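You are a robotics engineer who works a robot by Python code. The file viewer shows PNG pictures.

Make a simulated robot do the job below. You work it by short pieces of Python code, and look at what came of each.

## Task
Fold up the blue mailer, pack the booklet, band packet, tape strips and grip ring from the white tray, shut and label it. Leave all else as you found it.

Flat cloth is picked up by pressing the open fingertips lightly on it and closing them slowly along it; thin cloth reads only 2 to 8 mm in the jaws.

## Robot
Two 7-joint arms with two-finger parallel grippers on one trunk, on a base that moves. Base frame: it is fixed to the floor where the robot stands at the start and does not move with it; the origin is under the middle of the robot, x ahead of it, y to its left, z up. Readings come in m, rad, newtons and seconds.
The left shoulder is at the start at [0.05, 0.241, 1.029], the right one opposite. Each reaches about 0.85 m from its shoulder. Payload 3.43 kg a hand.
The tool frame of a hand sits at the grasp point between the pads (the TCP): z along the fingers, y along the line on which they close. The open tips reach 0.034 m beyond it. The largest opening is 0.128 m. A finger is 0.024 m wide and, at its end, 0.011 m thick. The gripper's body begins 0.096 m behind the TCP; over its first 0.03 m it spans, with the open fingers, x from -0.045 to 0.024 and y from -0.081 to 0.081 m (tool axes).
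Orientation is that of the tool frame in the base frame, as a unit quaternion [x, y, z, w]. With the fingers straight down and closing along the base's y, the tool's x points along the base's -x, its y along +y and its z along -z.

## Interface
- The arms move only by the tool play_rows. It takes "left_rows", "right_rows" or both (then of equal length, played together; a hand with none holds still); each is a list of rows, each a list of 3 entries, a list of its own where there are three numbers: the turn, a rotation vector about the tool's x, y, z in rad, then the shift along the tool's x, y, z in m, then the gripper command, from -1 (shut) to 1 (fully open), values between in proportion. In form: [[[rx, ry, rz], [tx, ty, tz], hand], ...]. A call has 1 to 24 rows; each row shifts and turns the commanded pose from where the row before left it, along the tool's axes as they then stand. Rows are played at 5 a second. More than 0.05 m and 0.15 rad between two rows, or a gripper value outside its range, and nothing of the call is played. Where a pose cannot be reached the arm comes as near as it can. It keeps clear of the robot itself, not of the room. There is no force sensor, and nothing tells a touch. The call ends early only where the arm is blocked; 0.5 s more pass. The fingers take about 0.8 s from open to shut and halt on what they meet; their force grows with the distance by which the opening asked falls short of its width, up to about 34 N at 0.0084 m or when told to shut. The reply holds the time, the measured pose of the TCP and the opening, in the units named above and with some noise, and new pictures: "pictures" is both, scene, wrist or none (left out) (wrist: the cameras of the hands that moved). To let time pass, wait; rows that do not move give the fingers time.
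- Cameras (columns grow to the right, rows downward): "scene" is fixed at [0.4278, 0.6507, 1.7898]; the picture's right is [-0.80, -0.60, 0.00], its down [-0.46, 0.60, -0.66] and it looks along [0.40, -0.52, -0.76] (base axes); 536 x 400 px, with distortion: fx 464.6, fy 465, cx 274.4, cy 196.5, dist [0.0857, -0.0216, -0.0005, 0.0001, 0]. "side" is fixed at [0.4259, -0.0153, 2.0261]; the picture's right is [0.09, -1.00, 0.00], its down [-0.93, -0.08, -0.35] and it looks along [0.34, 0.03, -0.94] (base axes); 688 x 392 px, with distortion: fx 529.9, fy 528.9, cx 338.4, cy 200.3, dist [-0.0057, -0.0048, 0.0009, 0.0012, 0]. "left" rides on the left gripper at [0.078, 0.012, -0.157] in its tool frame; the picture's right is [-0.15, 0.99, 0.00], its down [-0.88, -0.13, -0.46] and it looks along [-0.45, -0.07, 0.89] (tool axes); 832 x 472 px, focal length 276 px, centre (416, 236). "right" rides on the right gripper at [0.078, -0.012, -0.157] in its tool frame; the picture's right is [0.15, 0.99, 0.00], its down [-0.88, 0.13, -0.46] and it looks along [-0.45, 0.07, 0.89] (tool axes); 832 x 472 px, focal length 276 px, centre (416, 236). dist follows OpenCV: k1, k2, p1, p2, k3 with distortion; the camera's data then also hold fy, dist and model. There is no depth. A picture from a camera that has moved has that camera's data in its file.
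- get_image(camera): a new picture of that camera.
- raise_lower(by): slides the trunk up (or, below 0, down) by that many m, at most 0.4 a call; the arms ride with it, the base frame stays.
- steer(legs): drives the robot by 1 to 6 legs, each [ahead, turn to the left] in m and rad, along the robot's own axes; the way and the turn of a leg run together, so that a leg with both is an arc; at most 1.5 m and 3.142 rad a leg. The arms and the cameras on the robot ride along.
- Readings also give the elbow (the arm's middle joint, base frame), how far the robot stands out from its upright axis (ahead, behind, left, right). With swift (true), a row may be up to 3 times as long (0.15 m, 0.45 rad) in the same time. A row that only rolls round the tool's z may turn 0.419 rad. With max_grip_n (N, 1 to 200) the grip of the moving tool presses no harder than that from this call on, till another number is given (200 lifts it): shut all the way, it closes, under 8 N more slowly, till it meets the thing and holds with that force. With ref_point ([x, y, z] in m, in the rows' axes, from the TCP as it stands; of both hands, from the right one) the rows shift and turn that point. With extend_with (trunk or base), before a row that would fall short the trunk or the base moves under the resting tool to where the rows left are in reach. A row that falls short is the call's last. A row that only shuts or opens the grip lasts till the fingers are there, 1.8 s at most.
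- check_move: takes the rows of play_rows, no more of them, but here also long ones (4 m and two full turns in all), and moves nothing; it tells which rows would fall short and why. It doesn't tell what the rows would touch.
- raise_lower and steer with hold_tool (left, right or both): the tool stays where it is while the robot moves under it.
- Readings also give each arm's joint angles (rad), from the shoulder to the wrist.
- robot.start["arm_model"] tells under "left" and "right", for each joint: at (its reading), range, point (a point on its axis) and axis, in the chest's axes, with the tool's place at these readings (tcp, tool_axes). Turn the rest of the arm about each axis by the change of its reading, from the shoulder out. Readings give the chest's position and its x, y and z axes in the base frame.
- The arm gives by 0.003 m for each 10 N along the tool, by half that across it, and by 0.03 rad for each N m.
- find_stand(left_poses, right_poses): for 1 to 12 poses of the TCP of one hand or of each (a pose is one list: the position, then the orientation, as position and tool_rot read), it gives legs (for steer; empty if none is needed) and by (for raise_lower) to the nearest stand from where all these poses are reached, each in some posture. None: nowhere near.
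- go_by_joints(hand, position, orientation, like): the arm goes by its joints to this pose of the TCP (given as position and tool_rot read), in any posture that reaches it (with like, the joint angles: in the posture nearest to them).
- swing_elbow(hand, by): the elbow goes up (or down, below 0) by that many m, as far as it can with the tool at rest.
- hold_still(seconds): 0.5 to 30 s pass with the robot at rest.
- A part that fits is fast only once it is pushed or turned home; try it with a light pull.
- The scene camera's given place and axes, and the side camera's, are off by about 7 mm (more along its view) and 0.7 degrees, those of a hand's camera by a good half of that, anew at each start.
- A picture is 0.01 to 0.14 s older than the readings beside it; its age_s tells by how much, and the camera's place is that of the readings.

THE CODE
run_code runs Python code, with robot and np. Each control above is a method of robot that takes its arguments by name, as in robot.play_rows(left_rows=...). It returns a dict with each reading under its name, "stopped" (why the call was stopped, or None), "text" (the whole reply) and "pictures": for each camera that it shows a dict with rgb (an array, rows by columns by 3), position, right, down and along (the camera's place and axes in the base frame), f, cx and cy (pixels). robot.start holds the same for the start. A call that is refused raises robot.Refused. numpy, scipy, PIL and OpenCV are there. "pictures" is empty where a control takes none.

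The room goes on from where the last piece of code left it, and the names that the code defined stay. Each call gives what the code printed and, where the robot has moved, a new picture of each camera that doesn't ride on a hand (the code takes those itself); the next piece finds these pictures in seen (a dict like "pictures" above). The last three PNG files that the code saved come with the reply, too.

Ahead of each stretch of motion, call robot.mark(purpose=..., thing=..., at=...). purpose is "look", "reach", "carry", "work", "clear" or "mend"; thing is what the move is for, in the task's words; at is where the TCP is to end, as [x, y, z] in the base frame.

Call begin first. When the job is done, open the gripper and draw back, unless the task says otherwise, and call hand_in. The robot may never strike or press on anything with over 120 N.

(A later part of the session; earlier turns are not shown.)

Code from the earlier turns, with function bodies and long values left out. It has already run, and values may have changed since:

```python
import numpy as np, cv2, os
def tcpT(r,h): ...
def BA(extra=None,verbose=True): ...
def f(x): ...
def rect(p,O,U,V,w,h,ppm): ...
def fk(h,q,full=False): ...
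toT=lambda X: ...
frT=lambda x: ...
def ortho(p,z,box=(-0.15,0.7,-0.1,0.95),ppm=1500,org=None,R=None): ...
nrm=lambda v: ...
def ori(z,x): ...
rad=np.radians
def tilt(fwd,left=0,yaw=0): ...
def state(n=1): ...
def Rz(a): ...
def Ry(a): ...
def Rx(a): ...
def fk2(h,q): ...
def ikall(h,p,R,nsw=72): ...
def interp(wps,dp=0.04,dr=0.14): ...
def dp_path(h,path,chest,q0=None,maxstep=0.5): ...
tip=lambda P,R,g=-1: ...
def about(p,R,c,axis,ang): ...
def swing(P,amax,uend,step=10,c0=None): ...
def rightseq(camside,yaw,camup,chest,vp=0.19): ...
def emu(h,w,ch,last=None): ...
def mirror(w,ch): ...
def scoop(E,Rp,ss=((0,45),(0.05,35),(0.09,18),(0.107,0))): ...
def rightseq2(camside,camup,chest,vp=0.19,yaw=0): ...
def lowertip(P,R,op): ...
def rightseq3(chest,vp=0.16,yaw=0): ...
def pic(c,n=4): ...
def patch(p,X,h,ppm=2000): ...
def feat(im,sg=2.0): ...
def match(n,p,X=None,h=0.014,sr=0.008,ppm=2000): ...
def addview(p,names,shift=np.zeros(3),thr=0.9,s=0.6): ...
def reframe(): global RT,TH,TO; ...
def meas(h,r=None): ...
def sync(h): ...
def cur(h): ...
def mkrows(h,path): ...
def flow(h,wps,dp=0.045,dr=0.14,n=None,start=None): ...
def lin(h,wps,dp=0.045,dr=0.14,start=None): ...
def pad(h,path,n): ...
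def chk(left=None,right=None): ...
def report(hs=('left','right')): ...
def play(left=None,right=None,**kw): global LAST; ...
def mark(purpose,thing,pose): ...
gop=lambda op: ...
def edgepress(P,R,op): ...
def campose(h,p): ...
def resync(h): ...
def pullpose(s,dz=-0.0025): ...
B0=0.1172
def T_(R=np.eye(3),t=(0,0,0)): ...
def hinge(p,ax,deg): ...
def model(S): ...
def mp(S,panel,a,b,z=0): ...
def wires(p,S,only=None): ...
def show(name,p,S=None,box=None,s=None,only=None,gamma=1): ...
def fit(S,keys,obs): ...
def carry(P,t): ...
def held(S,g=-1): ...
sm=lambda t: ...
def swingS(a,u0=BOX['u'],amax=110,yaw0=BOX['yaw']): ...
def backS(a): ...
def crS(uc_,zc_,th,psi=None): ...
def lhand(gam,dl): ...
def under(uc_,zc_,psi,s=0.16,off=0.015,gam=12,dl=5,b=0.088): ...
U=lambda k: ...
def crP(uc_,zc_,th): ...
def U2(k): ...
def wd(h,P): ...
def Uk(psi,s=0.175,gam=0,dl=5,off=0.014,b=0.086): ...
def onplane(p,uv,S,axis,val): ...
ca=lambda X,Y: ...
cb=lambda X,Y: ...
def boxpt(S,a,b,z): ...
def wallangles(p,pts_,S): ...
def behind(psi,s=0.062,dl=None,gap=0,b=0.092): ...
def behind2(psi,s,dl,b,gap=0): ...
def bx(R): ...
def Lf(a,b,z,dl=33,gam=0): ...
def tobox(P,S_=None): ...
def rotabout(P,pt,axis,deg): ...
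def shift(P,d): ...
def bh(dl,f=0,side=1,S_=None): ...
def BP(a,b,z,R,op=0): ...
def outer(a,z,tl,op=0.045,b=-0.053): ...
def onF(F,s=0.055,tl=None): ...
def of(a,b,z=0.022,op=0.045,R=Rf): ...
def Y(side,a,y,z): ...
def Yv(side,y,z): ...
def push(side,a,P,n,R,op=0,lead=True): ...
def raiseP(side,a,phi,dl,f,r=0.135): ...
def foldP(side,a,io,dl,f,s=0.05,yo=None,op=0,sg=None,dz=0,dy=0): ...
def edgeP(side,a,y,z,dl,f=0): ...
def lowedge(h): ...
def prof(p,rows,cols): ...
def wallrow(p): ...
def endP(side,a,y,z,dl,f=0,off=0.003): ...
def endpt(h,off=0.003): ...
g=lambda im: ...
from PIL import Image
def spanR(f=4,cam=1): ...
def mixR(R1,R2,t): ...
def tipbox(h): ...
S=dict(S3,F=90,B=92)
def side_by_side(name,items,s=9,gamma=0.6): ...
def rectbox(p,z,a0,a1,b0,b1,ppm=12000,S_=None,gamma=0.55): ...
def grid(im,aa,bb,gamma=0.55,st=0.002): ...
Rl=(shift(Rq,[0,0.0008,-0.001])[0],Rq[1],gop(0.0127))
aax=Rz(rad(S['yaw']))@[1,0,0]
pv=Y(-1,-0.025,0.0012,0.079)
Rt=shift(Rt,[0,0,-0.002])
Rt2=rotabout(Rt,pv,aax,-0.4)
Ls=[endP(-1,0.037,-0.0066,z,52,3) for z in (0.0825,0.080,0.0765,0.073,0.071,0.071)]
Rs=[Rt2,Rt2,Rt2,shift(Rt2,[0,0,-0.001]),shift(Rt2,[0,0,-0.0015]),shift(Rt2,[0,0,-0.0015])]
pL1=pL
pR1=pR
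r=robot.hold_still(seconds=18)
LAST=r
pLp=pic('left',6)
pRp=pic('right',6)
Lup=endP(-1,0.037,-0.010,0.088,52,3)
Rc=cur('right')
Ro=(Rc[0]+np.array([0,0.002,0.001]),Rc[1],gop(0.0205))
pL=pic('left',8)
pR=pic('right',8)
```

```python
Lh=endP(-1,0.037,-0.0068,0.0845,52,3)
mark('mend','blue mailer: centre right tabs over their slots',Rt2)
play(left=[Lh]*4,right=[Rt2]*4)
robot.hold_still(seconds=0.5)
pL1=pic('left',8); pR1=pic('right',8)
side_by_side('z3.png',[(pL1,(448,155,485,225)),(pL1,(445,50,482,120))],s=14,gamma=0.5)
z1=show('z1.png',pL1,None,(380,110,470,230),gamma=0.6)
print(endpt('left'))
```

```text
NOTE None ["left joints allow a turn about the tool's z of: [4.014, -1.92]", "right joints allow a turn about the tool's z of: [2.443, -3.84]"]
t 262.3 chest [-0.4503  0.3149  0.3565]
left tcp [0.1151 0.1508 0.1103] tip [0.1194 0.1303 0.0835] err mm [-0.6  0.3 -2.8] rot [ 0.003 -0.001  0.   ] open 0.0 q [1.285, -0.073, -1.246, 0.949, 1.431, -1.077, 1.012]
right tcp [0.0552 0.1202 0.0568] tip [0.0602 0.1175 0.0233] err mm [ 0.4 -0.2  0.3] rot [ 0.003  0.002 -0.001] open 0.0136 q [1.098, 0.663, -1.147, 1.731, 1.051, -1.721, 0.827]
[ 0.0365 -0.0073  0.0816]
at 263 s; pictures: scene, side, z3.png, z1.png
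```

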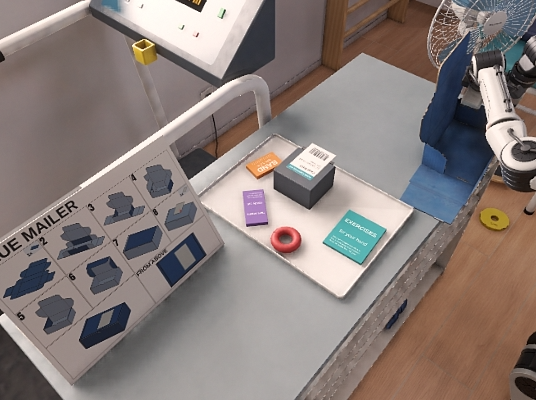

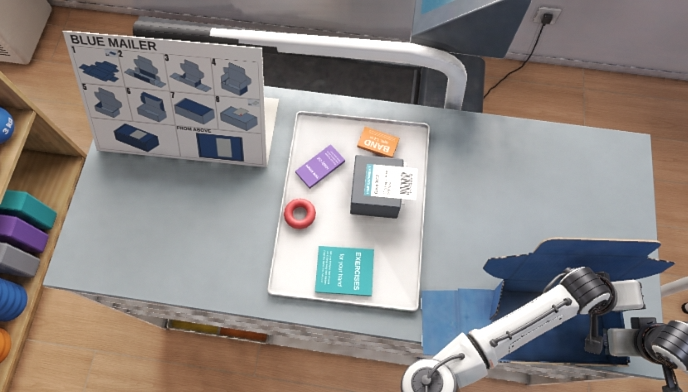

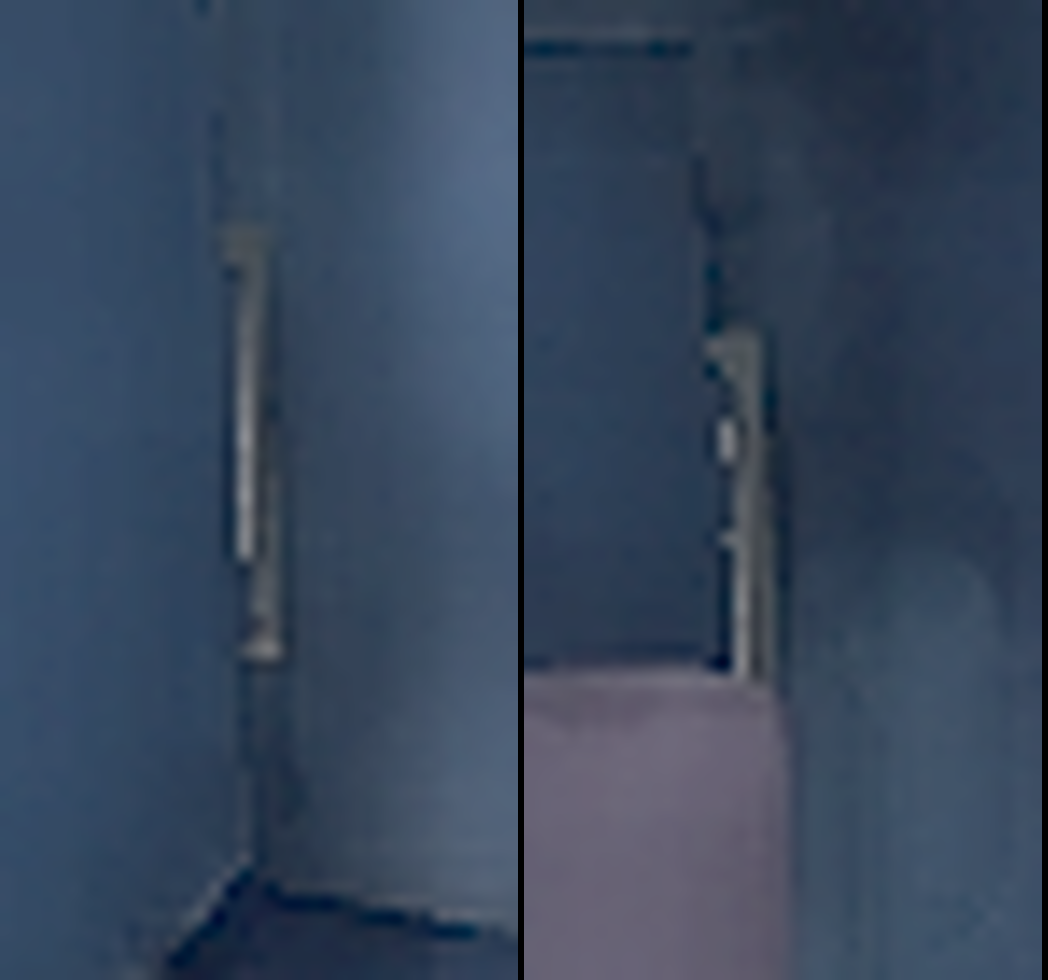

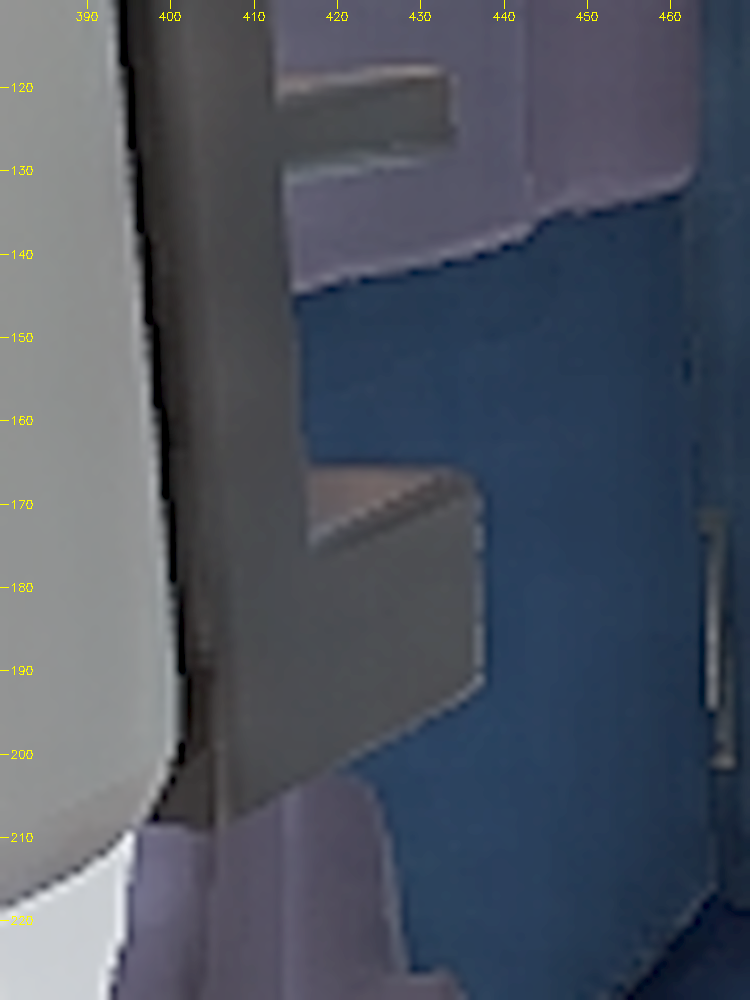

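```python
def wallinfo():
    e=endpt('left'); p,R=meas('right'); t=p+0.034*R[:,2]; op=LAST['right_opening']
    yl=R[:,1]*(1 if R[1,1]<0 else -1)   # toward the outside
    s_=(0.079-t[2])/(-R[2,2]); o=tobox(t-s_*R[:,2]+yl*op/2)
    yo=-o[1]-B0
    nn=-0.616*(e[1]-yo)+0.788*e[2]
    print('L contact',e.round(4),'outer pad y %.4f'%yo,'open',op,'Rtip z %.4f'%t[2],'height along the normal %.2f mm'%(nn*1000))
seq=[(-0.0065,0.081),(-0.0058,0.076),(-0.005,0.071),(-0.0042,0.067),(-0.0038,0.064),(-0.0038,0.064)]
Ls=[endP(-1,0.037,y,z,52,3) for y,z in seq]
Rs=[shift(Rt2,[0,0,-d]) for d in (0,0.001,0.003,0.0045,0.006,0.006)]
mark('work','blue mailer: press right wall top down, tabs into slots',Ls[-1])
wallinfo()
play(left=Ls,right=Rs); wallinfo()
pL2=pic('left',6); pR2=pic('right',6)
LAST=robot.hold_still(seconds=15); wallinfo()
pL=pic('left',6); pR=pic('right',6)
side_by_side('z2.png',[(pR1,(400,150,440,205)),(pR2,(400,150,440,205)),(pR,(400,150,440,205))],s=13)
side_by_side('z3.png',[(pL1,(450,155,480,225)),(pL2,(450,155,480,225)),(pL,(450,155,480,225))],s=14,gamma=0.5)
```

```text
L contact [ 0.0365 -0.0073  0.0816] outer pad y 0.0020 open 0.0136 Rtip z 0.0233 height along the normal 70.01 mm
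NOTE None ["left joints allow a turn about the tool's z of: [3.84, -2.094]", "right joints allow a turn about the tool's z of: [2.443, -3.84]"]
t 264.0 chest [-0.4534  0.3158  0.3563]
left tcp [0.1167 0.1507 0.1072] tip [0.1211 0.1297 0.0808] err mm [ 0.7  3.2 14.6] rot [-0.017 -0.003 -0.   ] open 0.0 q [1.267, -0.079, -1.234, 0.93, 1.435, -1.058, 0.981]
right tcp [0.0555 0.1204 0.0546] tip [0.0606 0.1176 0.0211] err mm [0.7 0.  4.1] rot [ 0.001  0.    -0.003] open 0.0141 q [1.091, 0.663, -1.148, 1.723, 1.045, -1.71, 0.822]
L contact [ 0.0381 -0.0064  0.0789] outer pad y 0.0018 open 0.0141 Rtip z 0.0211 height along the normal 67.20 mm
L contact [ 0.037  -0.0058  0.0779] outer pad y 0.0023 open 0.0145 Rtip z 0.0205 height along the normal 66.37 mm
at 279 s; pictures: scene, side, z2.png, z3.png
```

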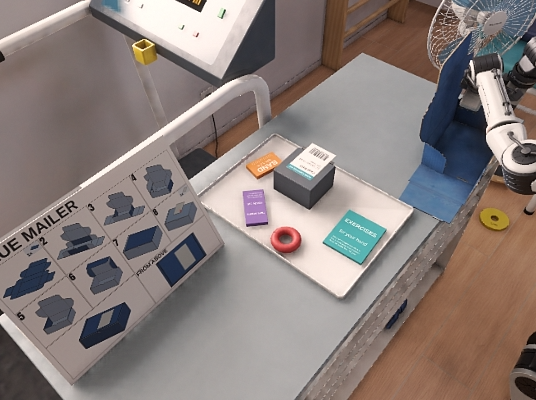

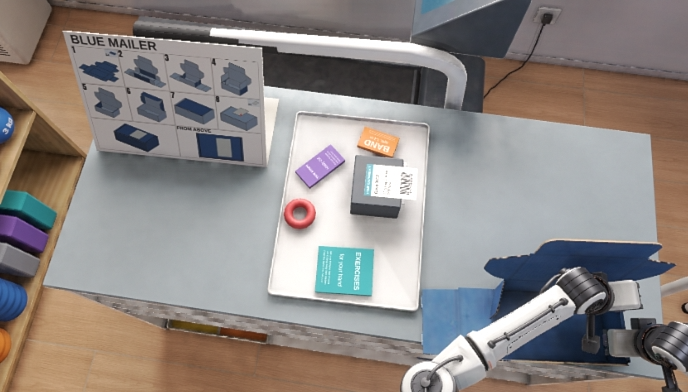

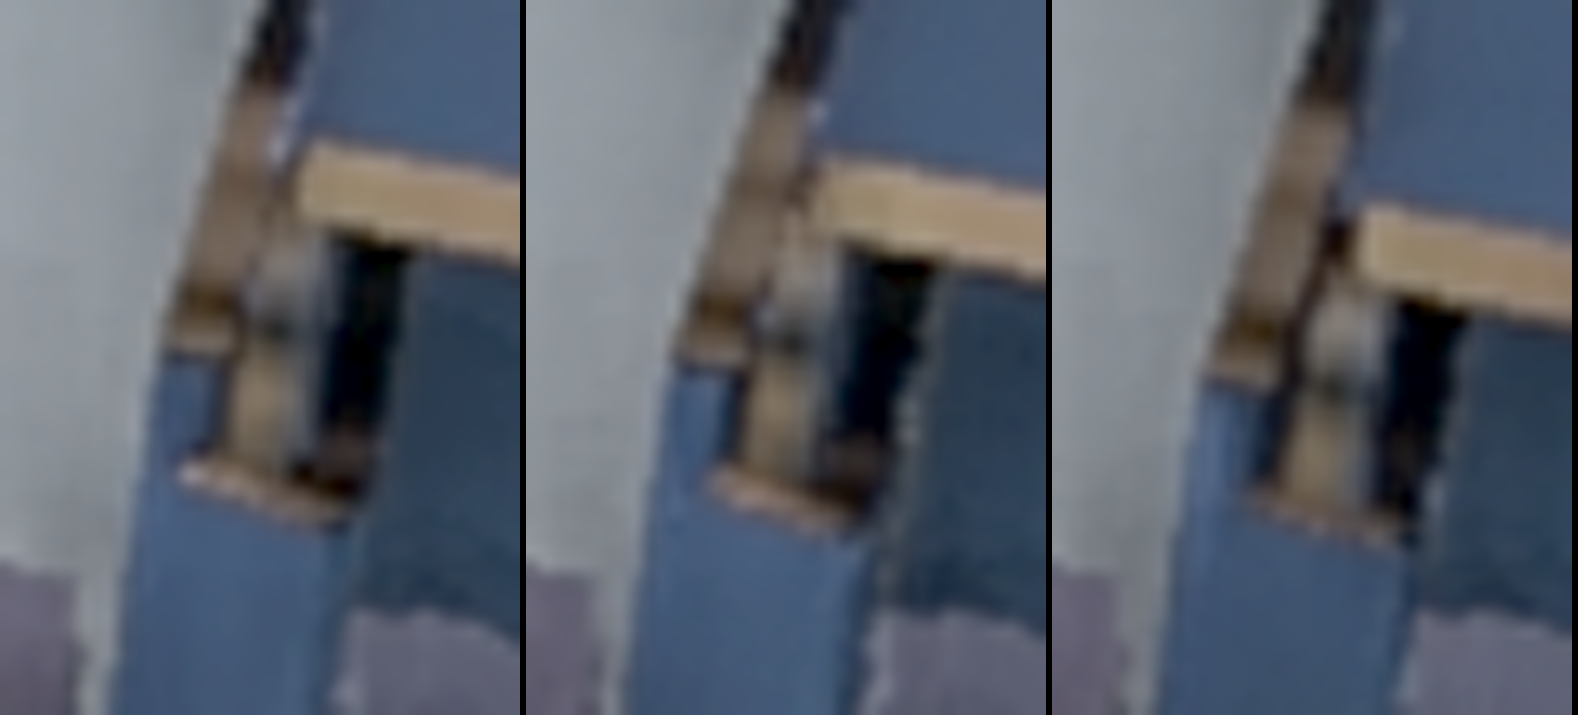

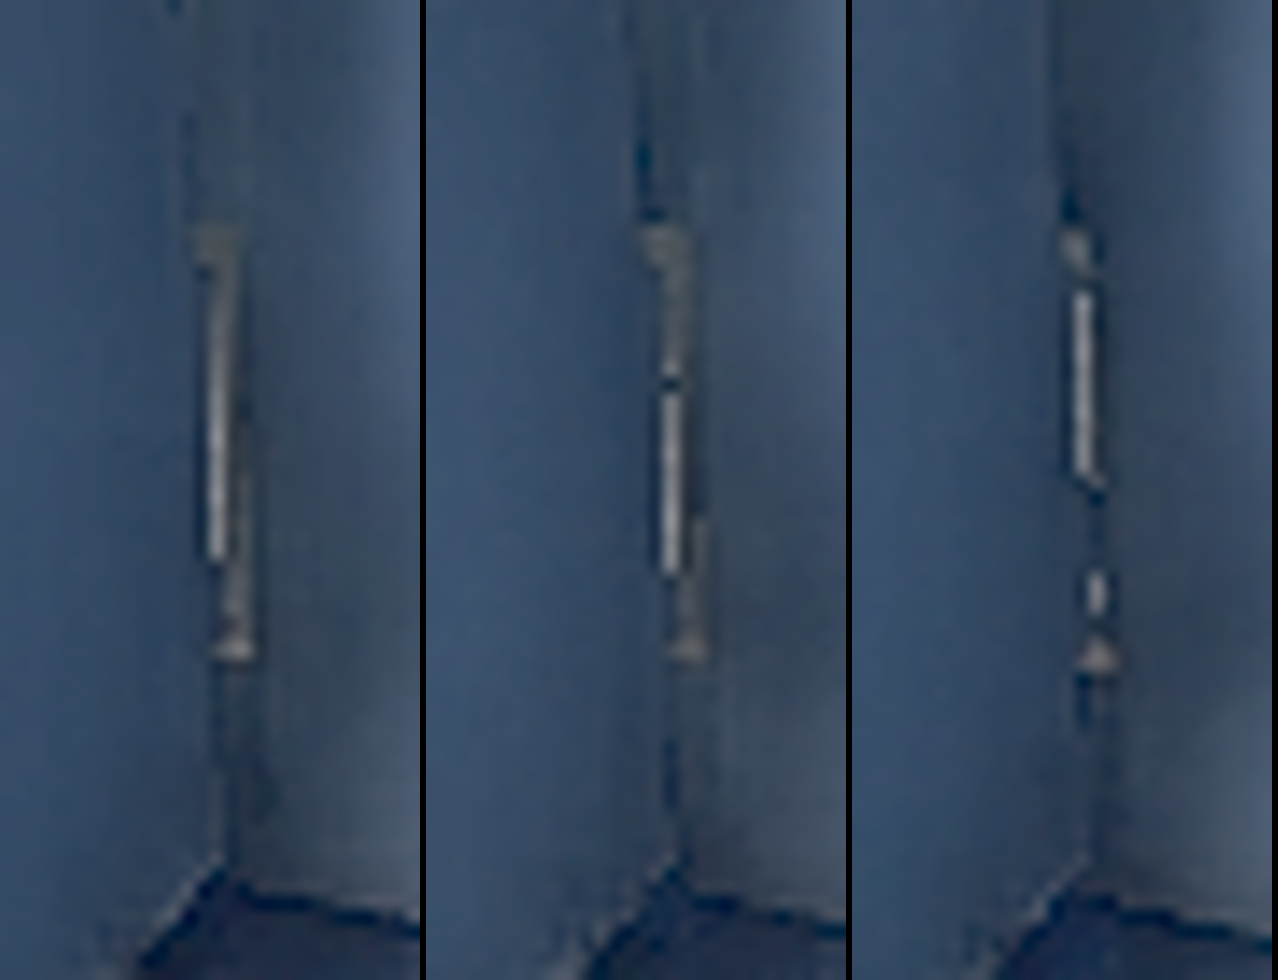

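```python
pLa=pL; pRa=pR
LAST=robot.hold_still(seconds=20); wallinfo(); print([l for l in LAST['text'].split('\n') if not l.startswith(('time','left_','right_','trunk travel','robot x','stands out','chest'))])
pLb=pic('left',6); pRb=pic('right',6)
LAST=robot.hold_still(seconds=20); wallinfo(); print([l for l in LAST['text'].split('\n') if not l.startswith(('time','left_','right_','trunk travel','robot x','stands out','chest'))])
pL=pic('left',6); pR=pic('right',6)
side_by_side('z2.png',[(pRa,(400,150,440,205)),(pRb,(400,150,440,205)),(pR,(400,150,440,205))],s=13)
side_by_side('z3.png',[(pLa,(450,155,480,225)),(pLb,(450,155,480,225)),(pL,(450,155,480,225))],s=14,gamma=0.5)
side_by_side('z1.png',[(pLa,(445,35,475,120)),(pLb,(445,35,475,120)),(pL,(445,35,475,120))],s=12,gamma=0.5)
```

```text
L contact [ 0.0371 -0.0054  0.0778] outer pad y 0.0024 open 0.0144 Rtip z 0.0204 height along the normal 66.13 mm
[]
L contact [ 0.0372 -0.0053  0.0777] outer pad y 0.0025 open 0.0144 Rtip z 0.0204 height along the normal 66.06 mm
[]
at 319 s; pictures: scene, side, z2.png, z3.png, z1.png
```

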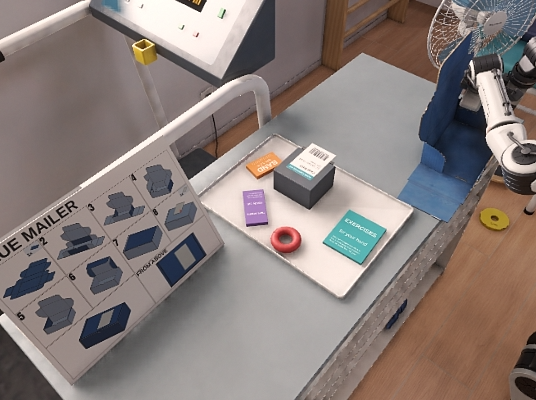

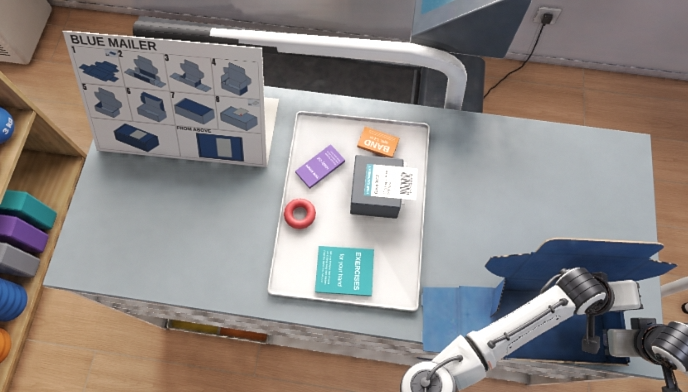

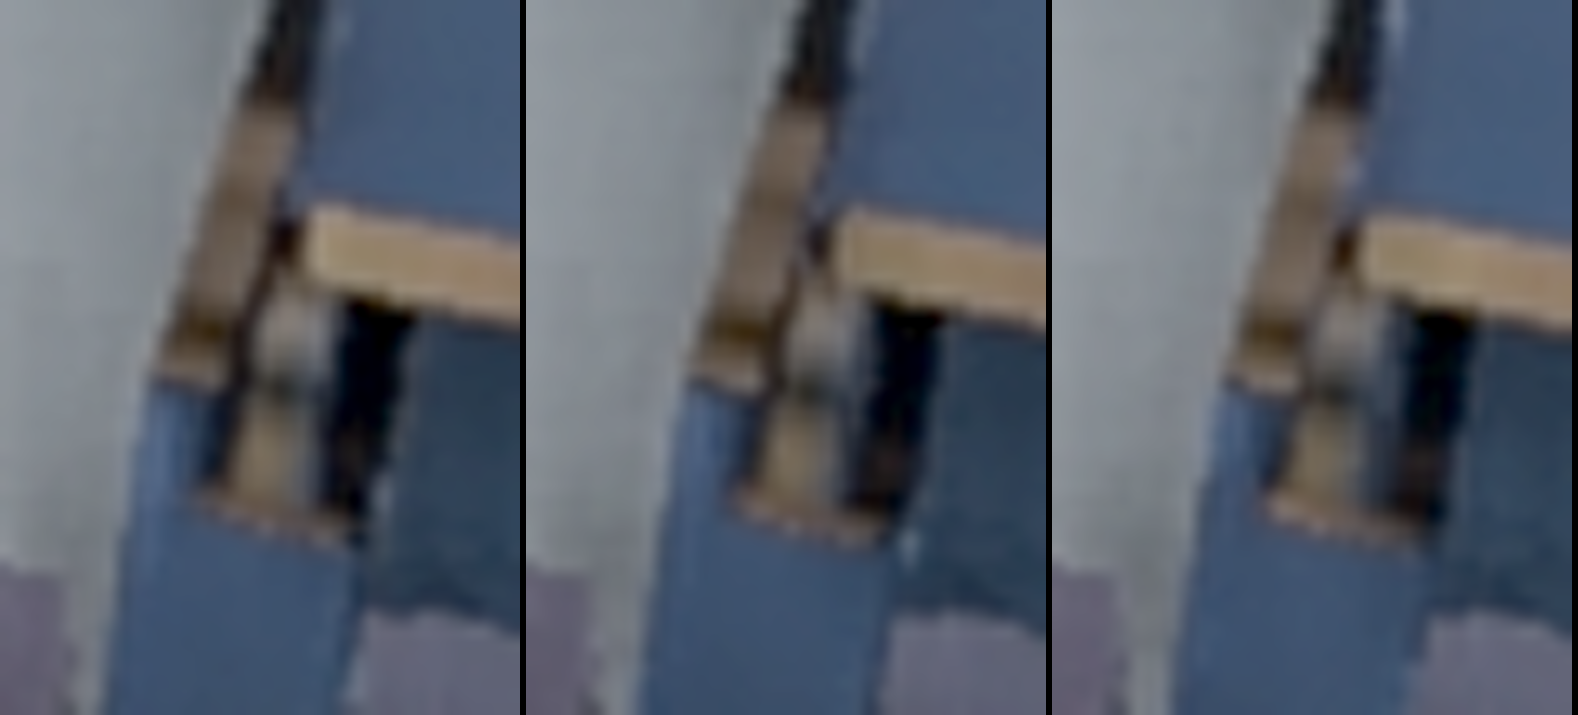

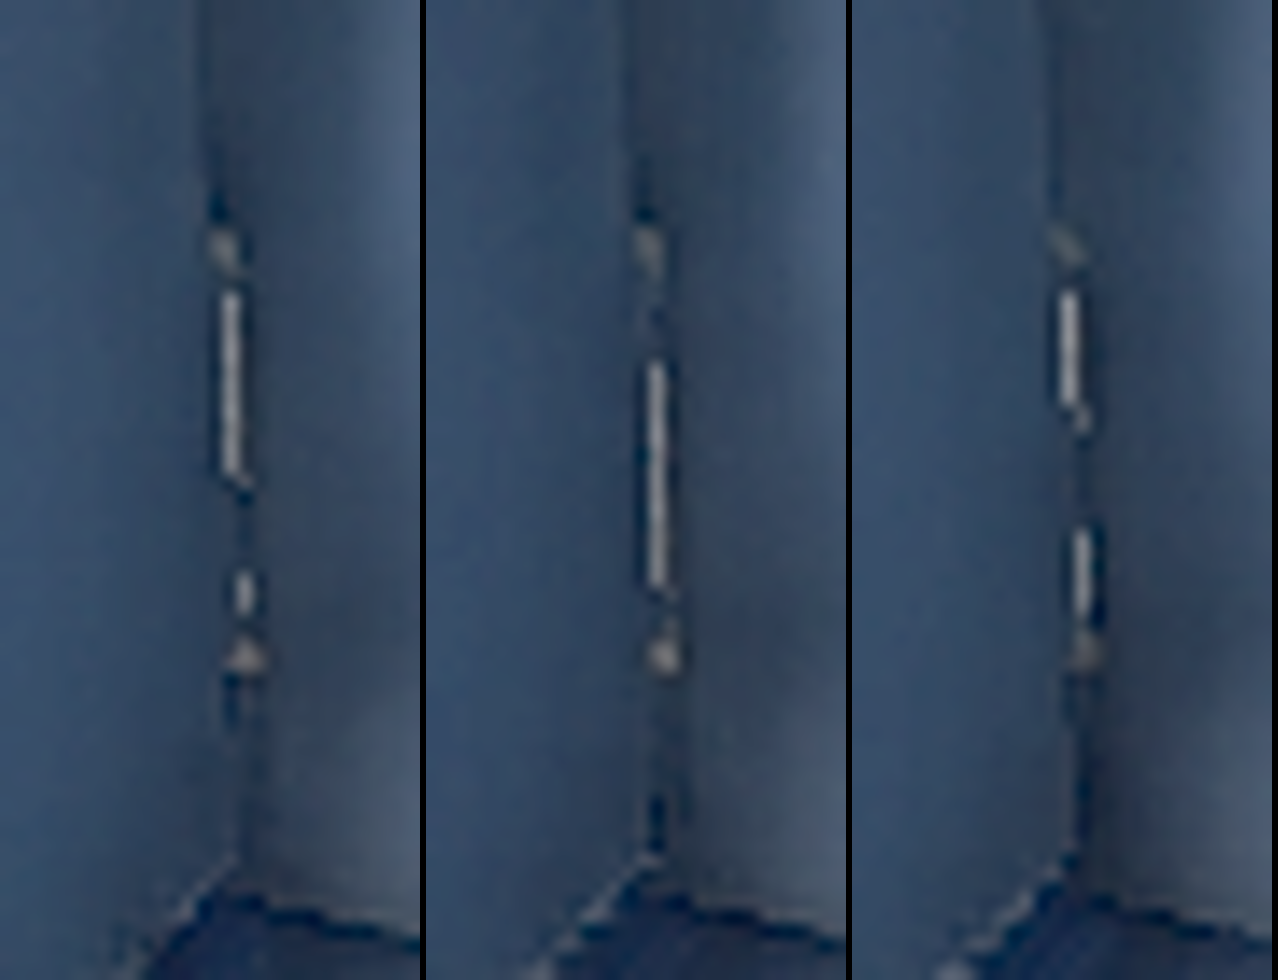

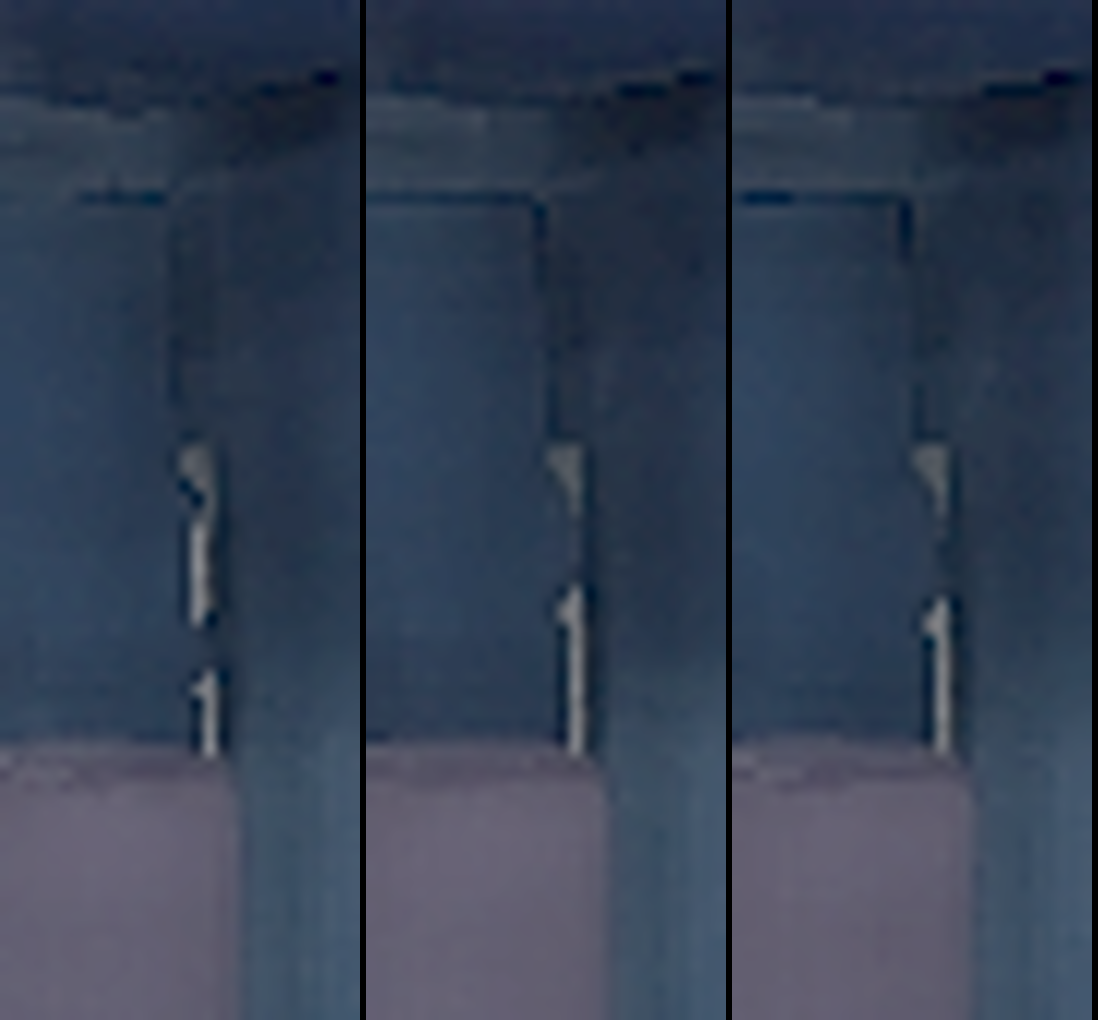

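```python
pLa=pL; pRa=pR
Rc=cur('right'); Rs_=(Rc[0]+np.array([0,0.0003,0]),Rc[1],-1)
mark('work','blue mailer: press right inner wall out against the ears',Rs_)
play(right=[Rs_,Rs_],max_grip_n=12)
LAST=robot.hold_still(seconds=2); wallinfo(); print([l for l in LAST['text'].split('\n') if not l.startswith(('time','left_','right_','trunk travel','robot x','stands out','chest'))])
pL=pic('left',6); pR=pic('right',6)
side_by_side('z2.png',[(pRa,(400,150,440,205)),(pR,(400,150,440,205))],s=13)
side_by_side('z3.png',[(pLa,(450,155,480,225)),(pL,(450,155,480,225)),(pL,(445,45,475,115))],s=14,gamma=0.5)
Image.fromarray(np.hstack([grid(*rectbox(p,0.0024,-0.08,0.08,-0.125,-0.10,ppm=7000)) for p in (pL1,pLa,pL)])).save('z1.png')
```

```text
NOTE None ["right joints allow a turn about the tool's z of: [2.443, -3.84]"]
t 319.9 chest [-0.4538  0.3161  0.3561]
right tcp [0.0545 0.1197 0.0538] tip [0.0597 0.1172 0.0203] err mm [-0.3 -0.9  3.3] rot [ 0.007 -0.001 -0.005] open 0.0137 q [1.086, 0.668, -1.145, 1.724, 1.045, -1.703, 0.82]
L contact [ 0.0362 -0.0052  0.0769] outer pad y 0.0022 open 0.0137 Rtip z 0.0203 height along the normal 65.14 mm
[]
at 322 s; pictures: scene, side, z2.png, z3.png, z1.png
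```

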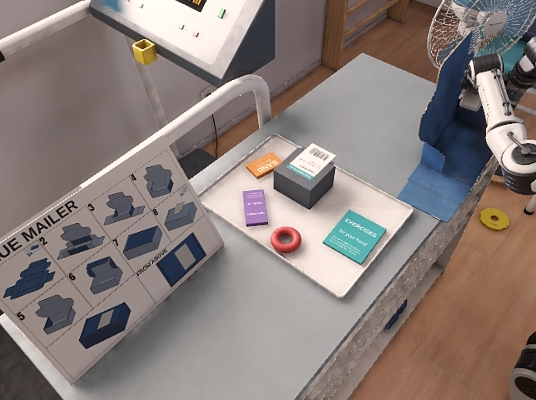

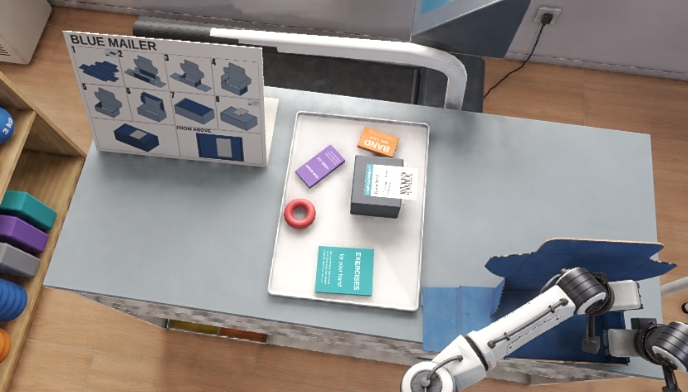

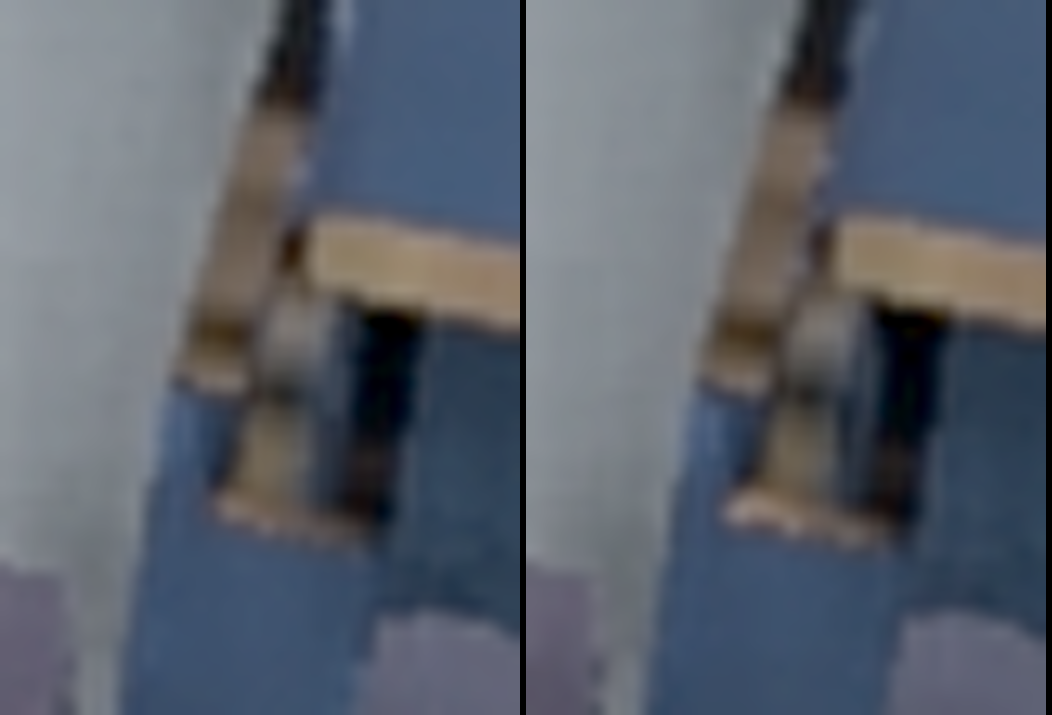

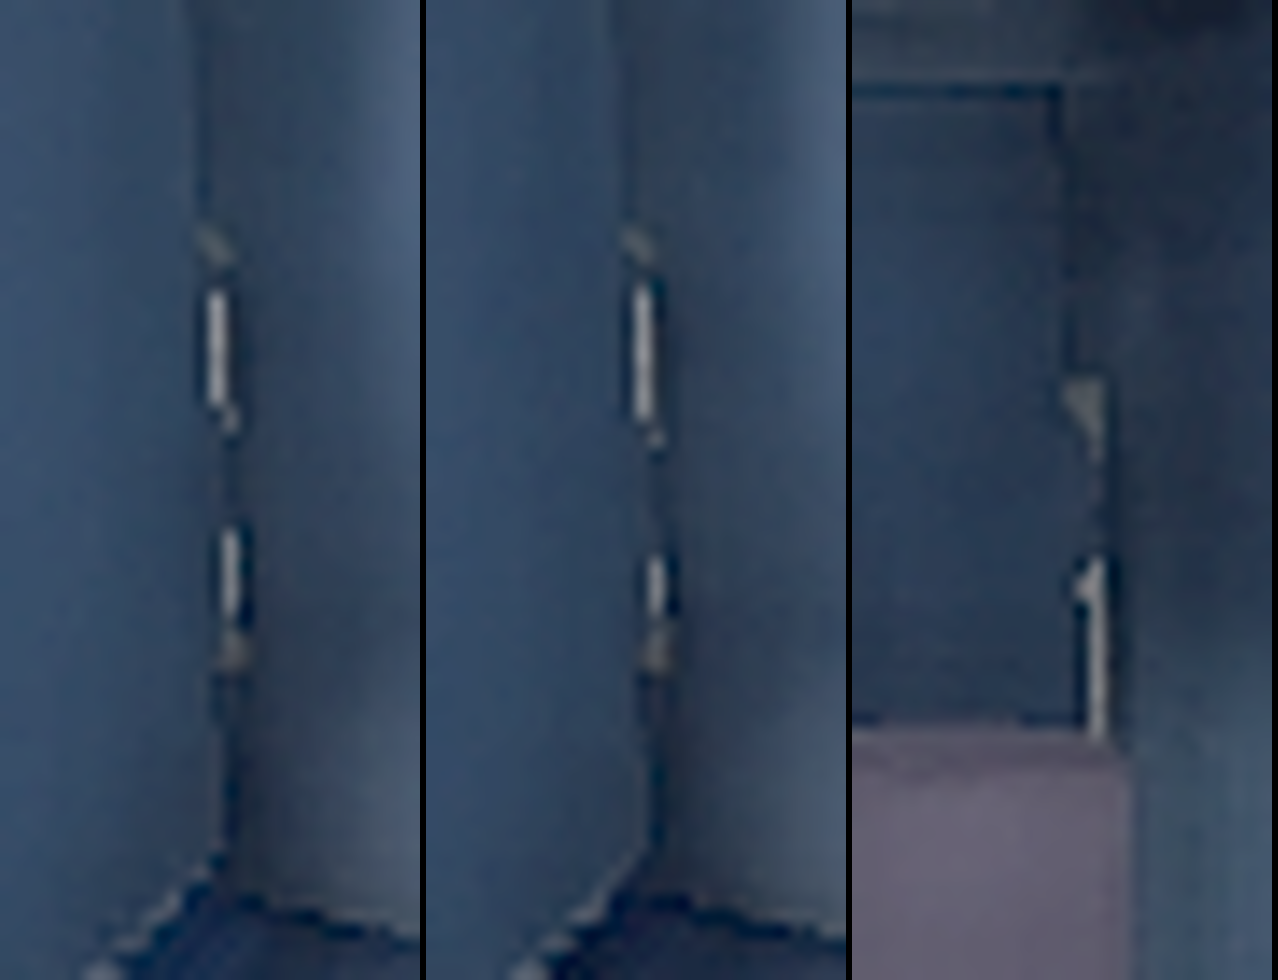

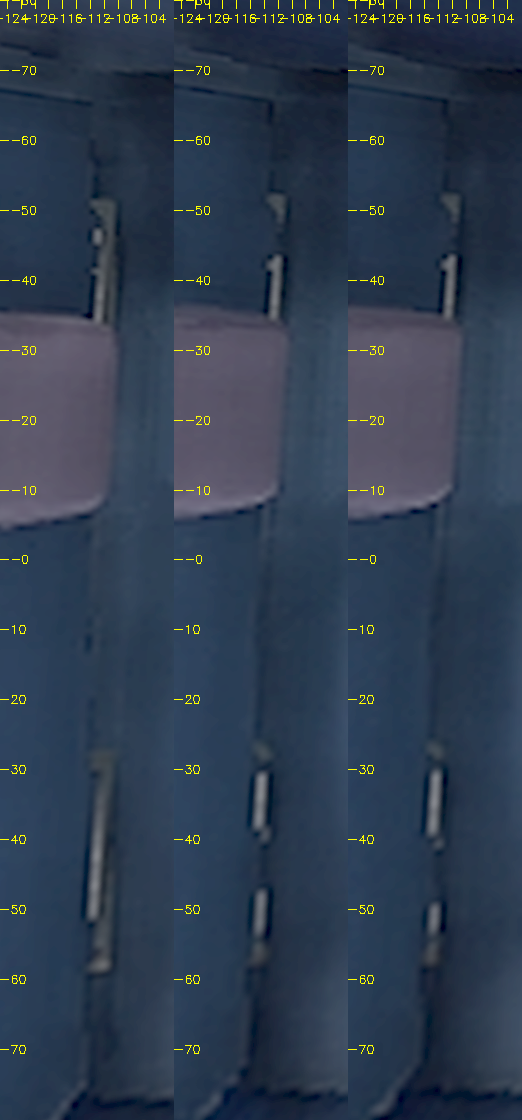

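```python
pLa=pL; pRa=pR
play(right=[Rs_,Rs_],max_grip_n=28)
LAST=robot.hold_still(seconds=2); wallinfo(); print([l for l in LAST['text'].split('\n') if not l.startswith(('time','left_','right_','trunk travel','robot x','stands out','chest'))])
pL=pic('left',6); pR=pic('right',6)
side_by_side('z2.png',[(pRa,(400,150,440,205)),(pR,(400,150,440,205))],s=13)
side_by_side('z3.png',[(pLa,(450,155,480,225)),(pL,(450,155,480,225)),(pL,(445,45,475,115))],s=14,gamma=0.5)
Image.fromarray(np.hstack([grid(*rectbox(p,0.0024,-0.08,0.08,-0.125,-0.10,ppm=7000)) for p in (pL1,pLa,pL)])).save('z1.png')
```

```text
NOTE None ["right joints allow a turn about the tool's z of: [2.443, -3.84]"]
t 322.8 chest [-0.4538  0.3159  0.3561]
right tcp [0.0568 0.12   0.0531] tip [0.0618 0.1187 0.0195] err mm [ 2.  -0.7  2.6] rot [ 0.046  0.002 -0.008] open 0.011 q [1.075, 0.684, -1.126, 1.726, 1.068, -1.679, 0.813]
L contact [ 0.0362 -0.0052  0.0769] outer pad y 0.0018 open 0.0111 Rtip z 0.0194 height along the normal 64.91 mm
[]
at 325 s; pictures: scene, side, z2.png, z3.png, z1.png
```

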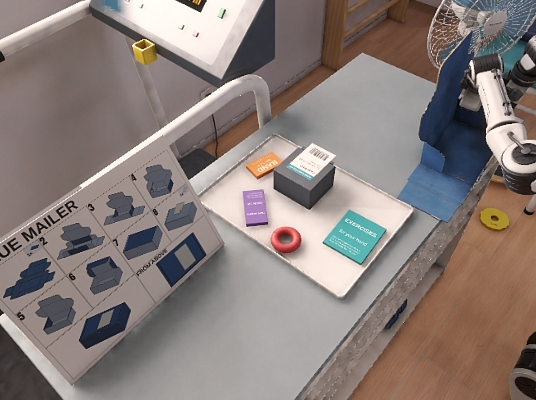

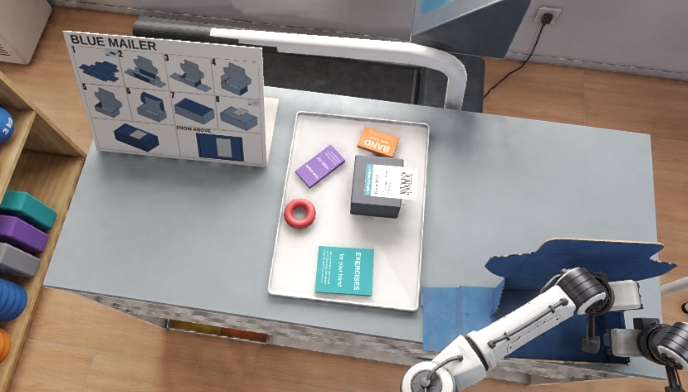

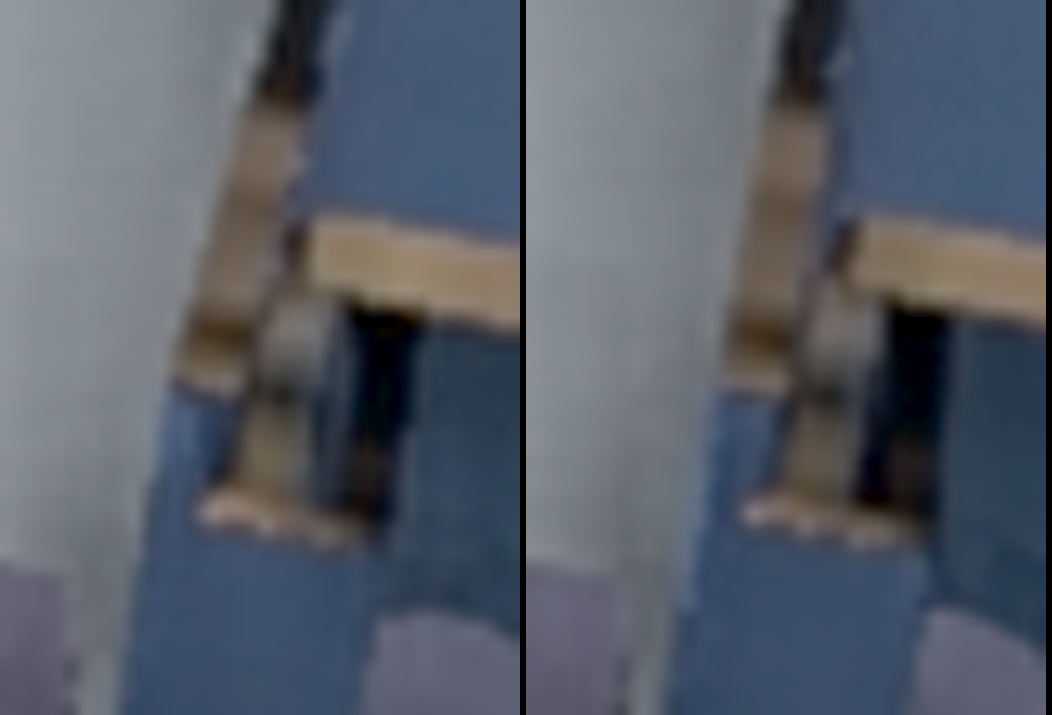

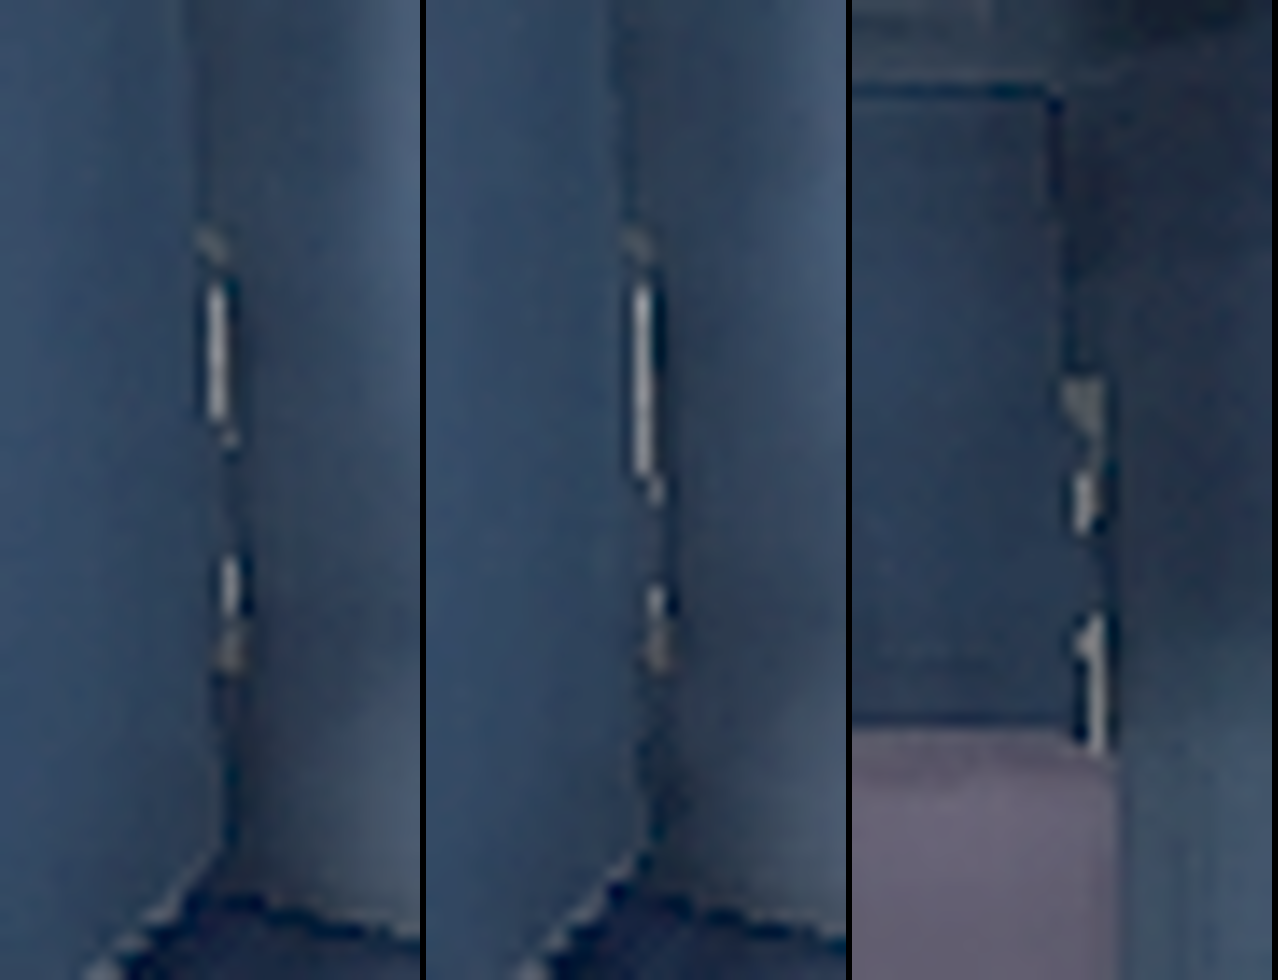

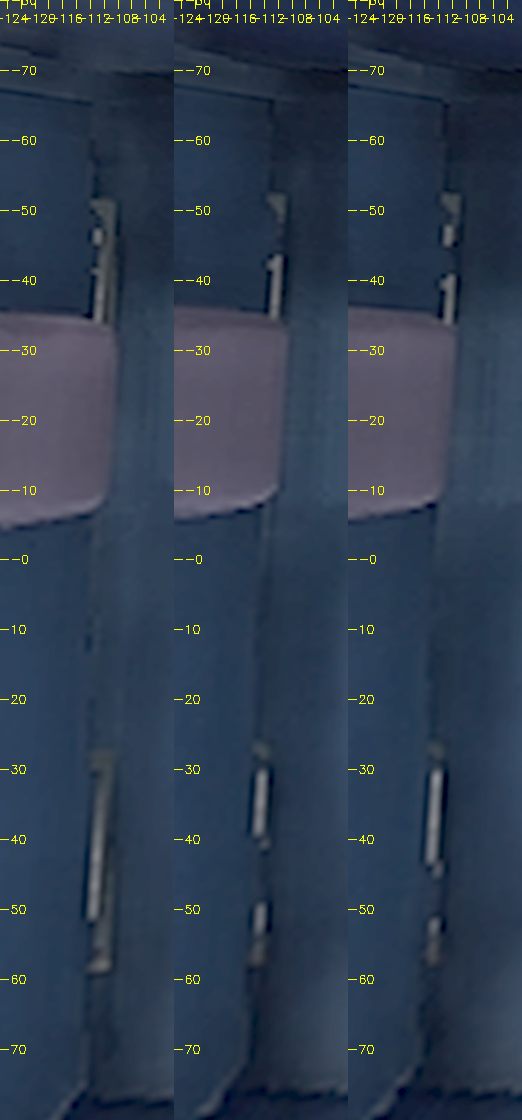

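```python
LAST=robot.hold_still(seconds=20); wallinfo()
pLp=pic('left',6); pRp=pic('right',6)
Lup=endP(-1,0.037,-0.011,0.090,52,3)
Ro=(shift(Rt2,[0,0.002,0.0])[0],Rt2[1],gop(0.0205))
mark('work','blue mailer: check that the right tabs hold',Lup)
Rc=cur('right')
play(left=[endP(-1,0.037,-0.005,0.072,52,3),endP(-1,0.037,-0.006,0.080,52,3),Lup,Lup,Lup,Lup],
     right=[shift(Rc,[0,0,0.002]),shift(Rc,[0,0,0.004]),Ro,Ro,Ro,Ro])
pL=pic('left',8); pR=pic('right',8)
side_by_side('z2.png',[(pRp,(395,150,450,215)),(pR,(395,150,450,215))],s=13)
side_by_side('z3.png',[(pLp,(448,155,485,225)),(pL,(445,150,485,225)),(pL,(440,45,482,120))],s=13,gamma=0.5)
z1=show('z1.png',pR,None,(340,90,832,400),gamma=0.7)
```

```text
L contact [ 0.0362 -0.0052  0.0768] outer pad y 0.0018 open 0.0111 Rtip z 0.0194 height along the normal 64.86 mm
NOTE None ["left joints allow a turn about the tool's z of: [4.014, -1.92]", "right joints allow a turn about the tool's z of: [2.443, -3.84]"]
t 346.1 chest [-0.4509  0.3156  0.3553]
left tcp [0.1167 0.1543 0.1163] tip [0.1211 0.1338 0.0895] err mm [ 1.5 -0.3 -2.3] rot [ 0.003 -0.001  0.002] open 0.0 q [1.29, -0.07, -1.229, 0.953, 1.426, -1.093, 1.011]
right tcp [0.0581 0.1229 0.0558] tip [0.063  0.1201 0.0223] err mm [ 3.2  0.5 -0.7] rot [0.002 0.005 0.002] open 0.0205 q [1.098, 0.654, -1.147, 1.719, 1.051, -1.719, 0.82]
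at 346 s; pictures: scene, side, z2.png, z3.png, z1.png
```

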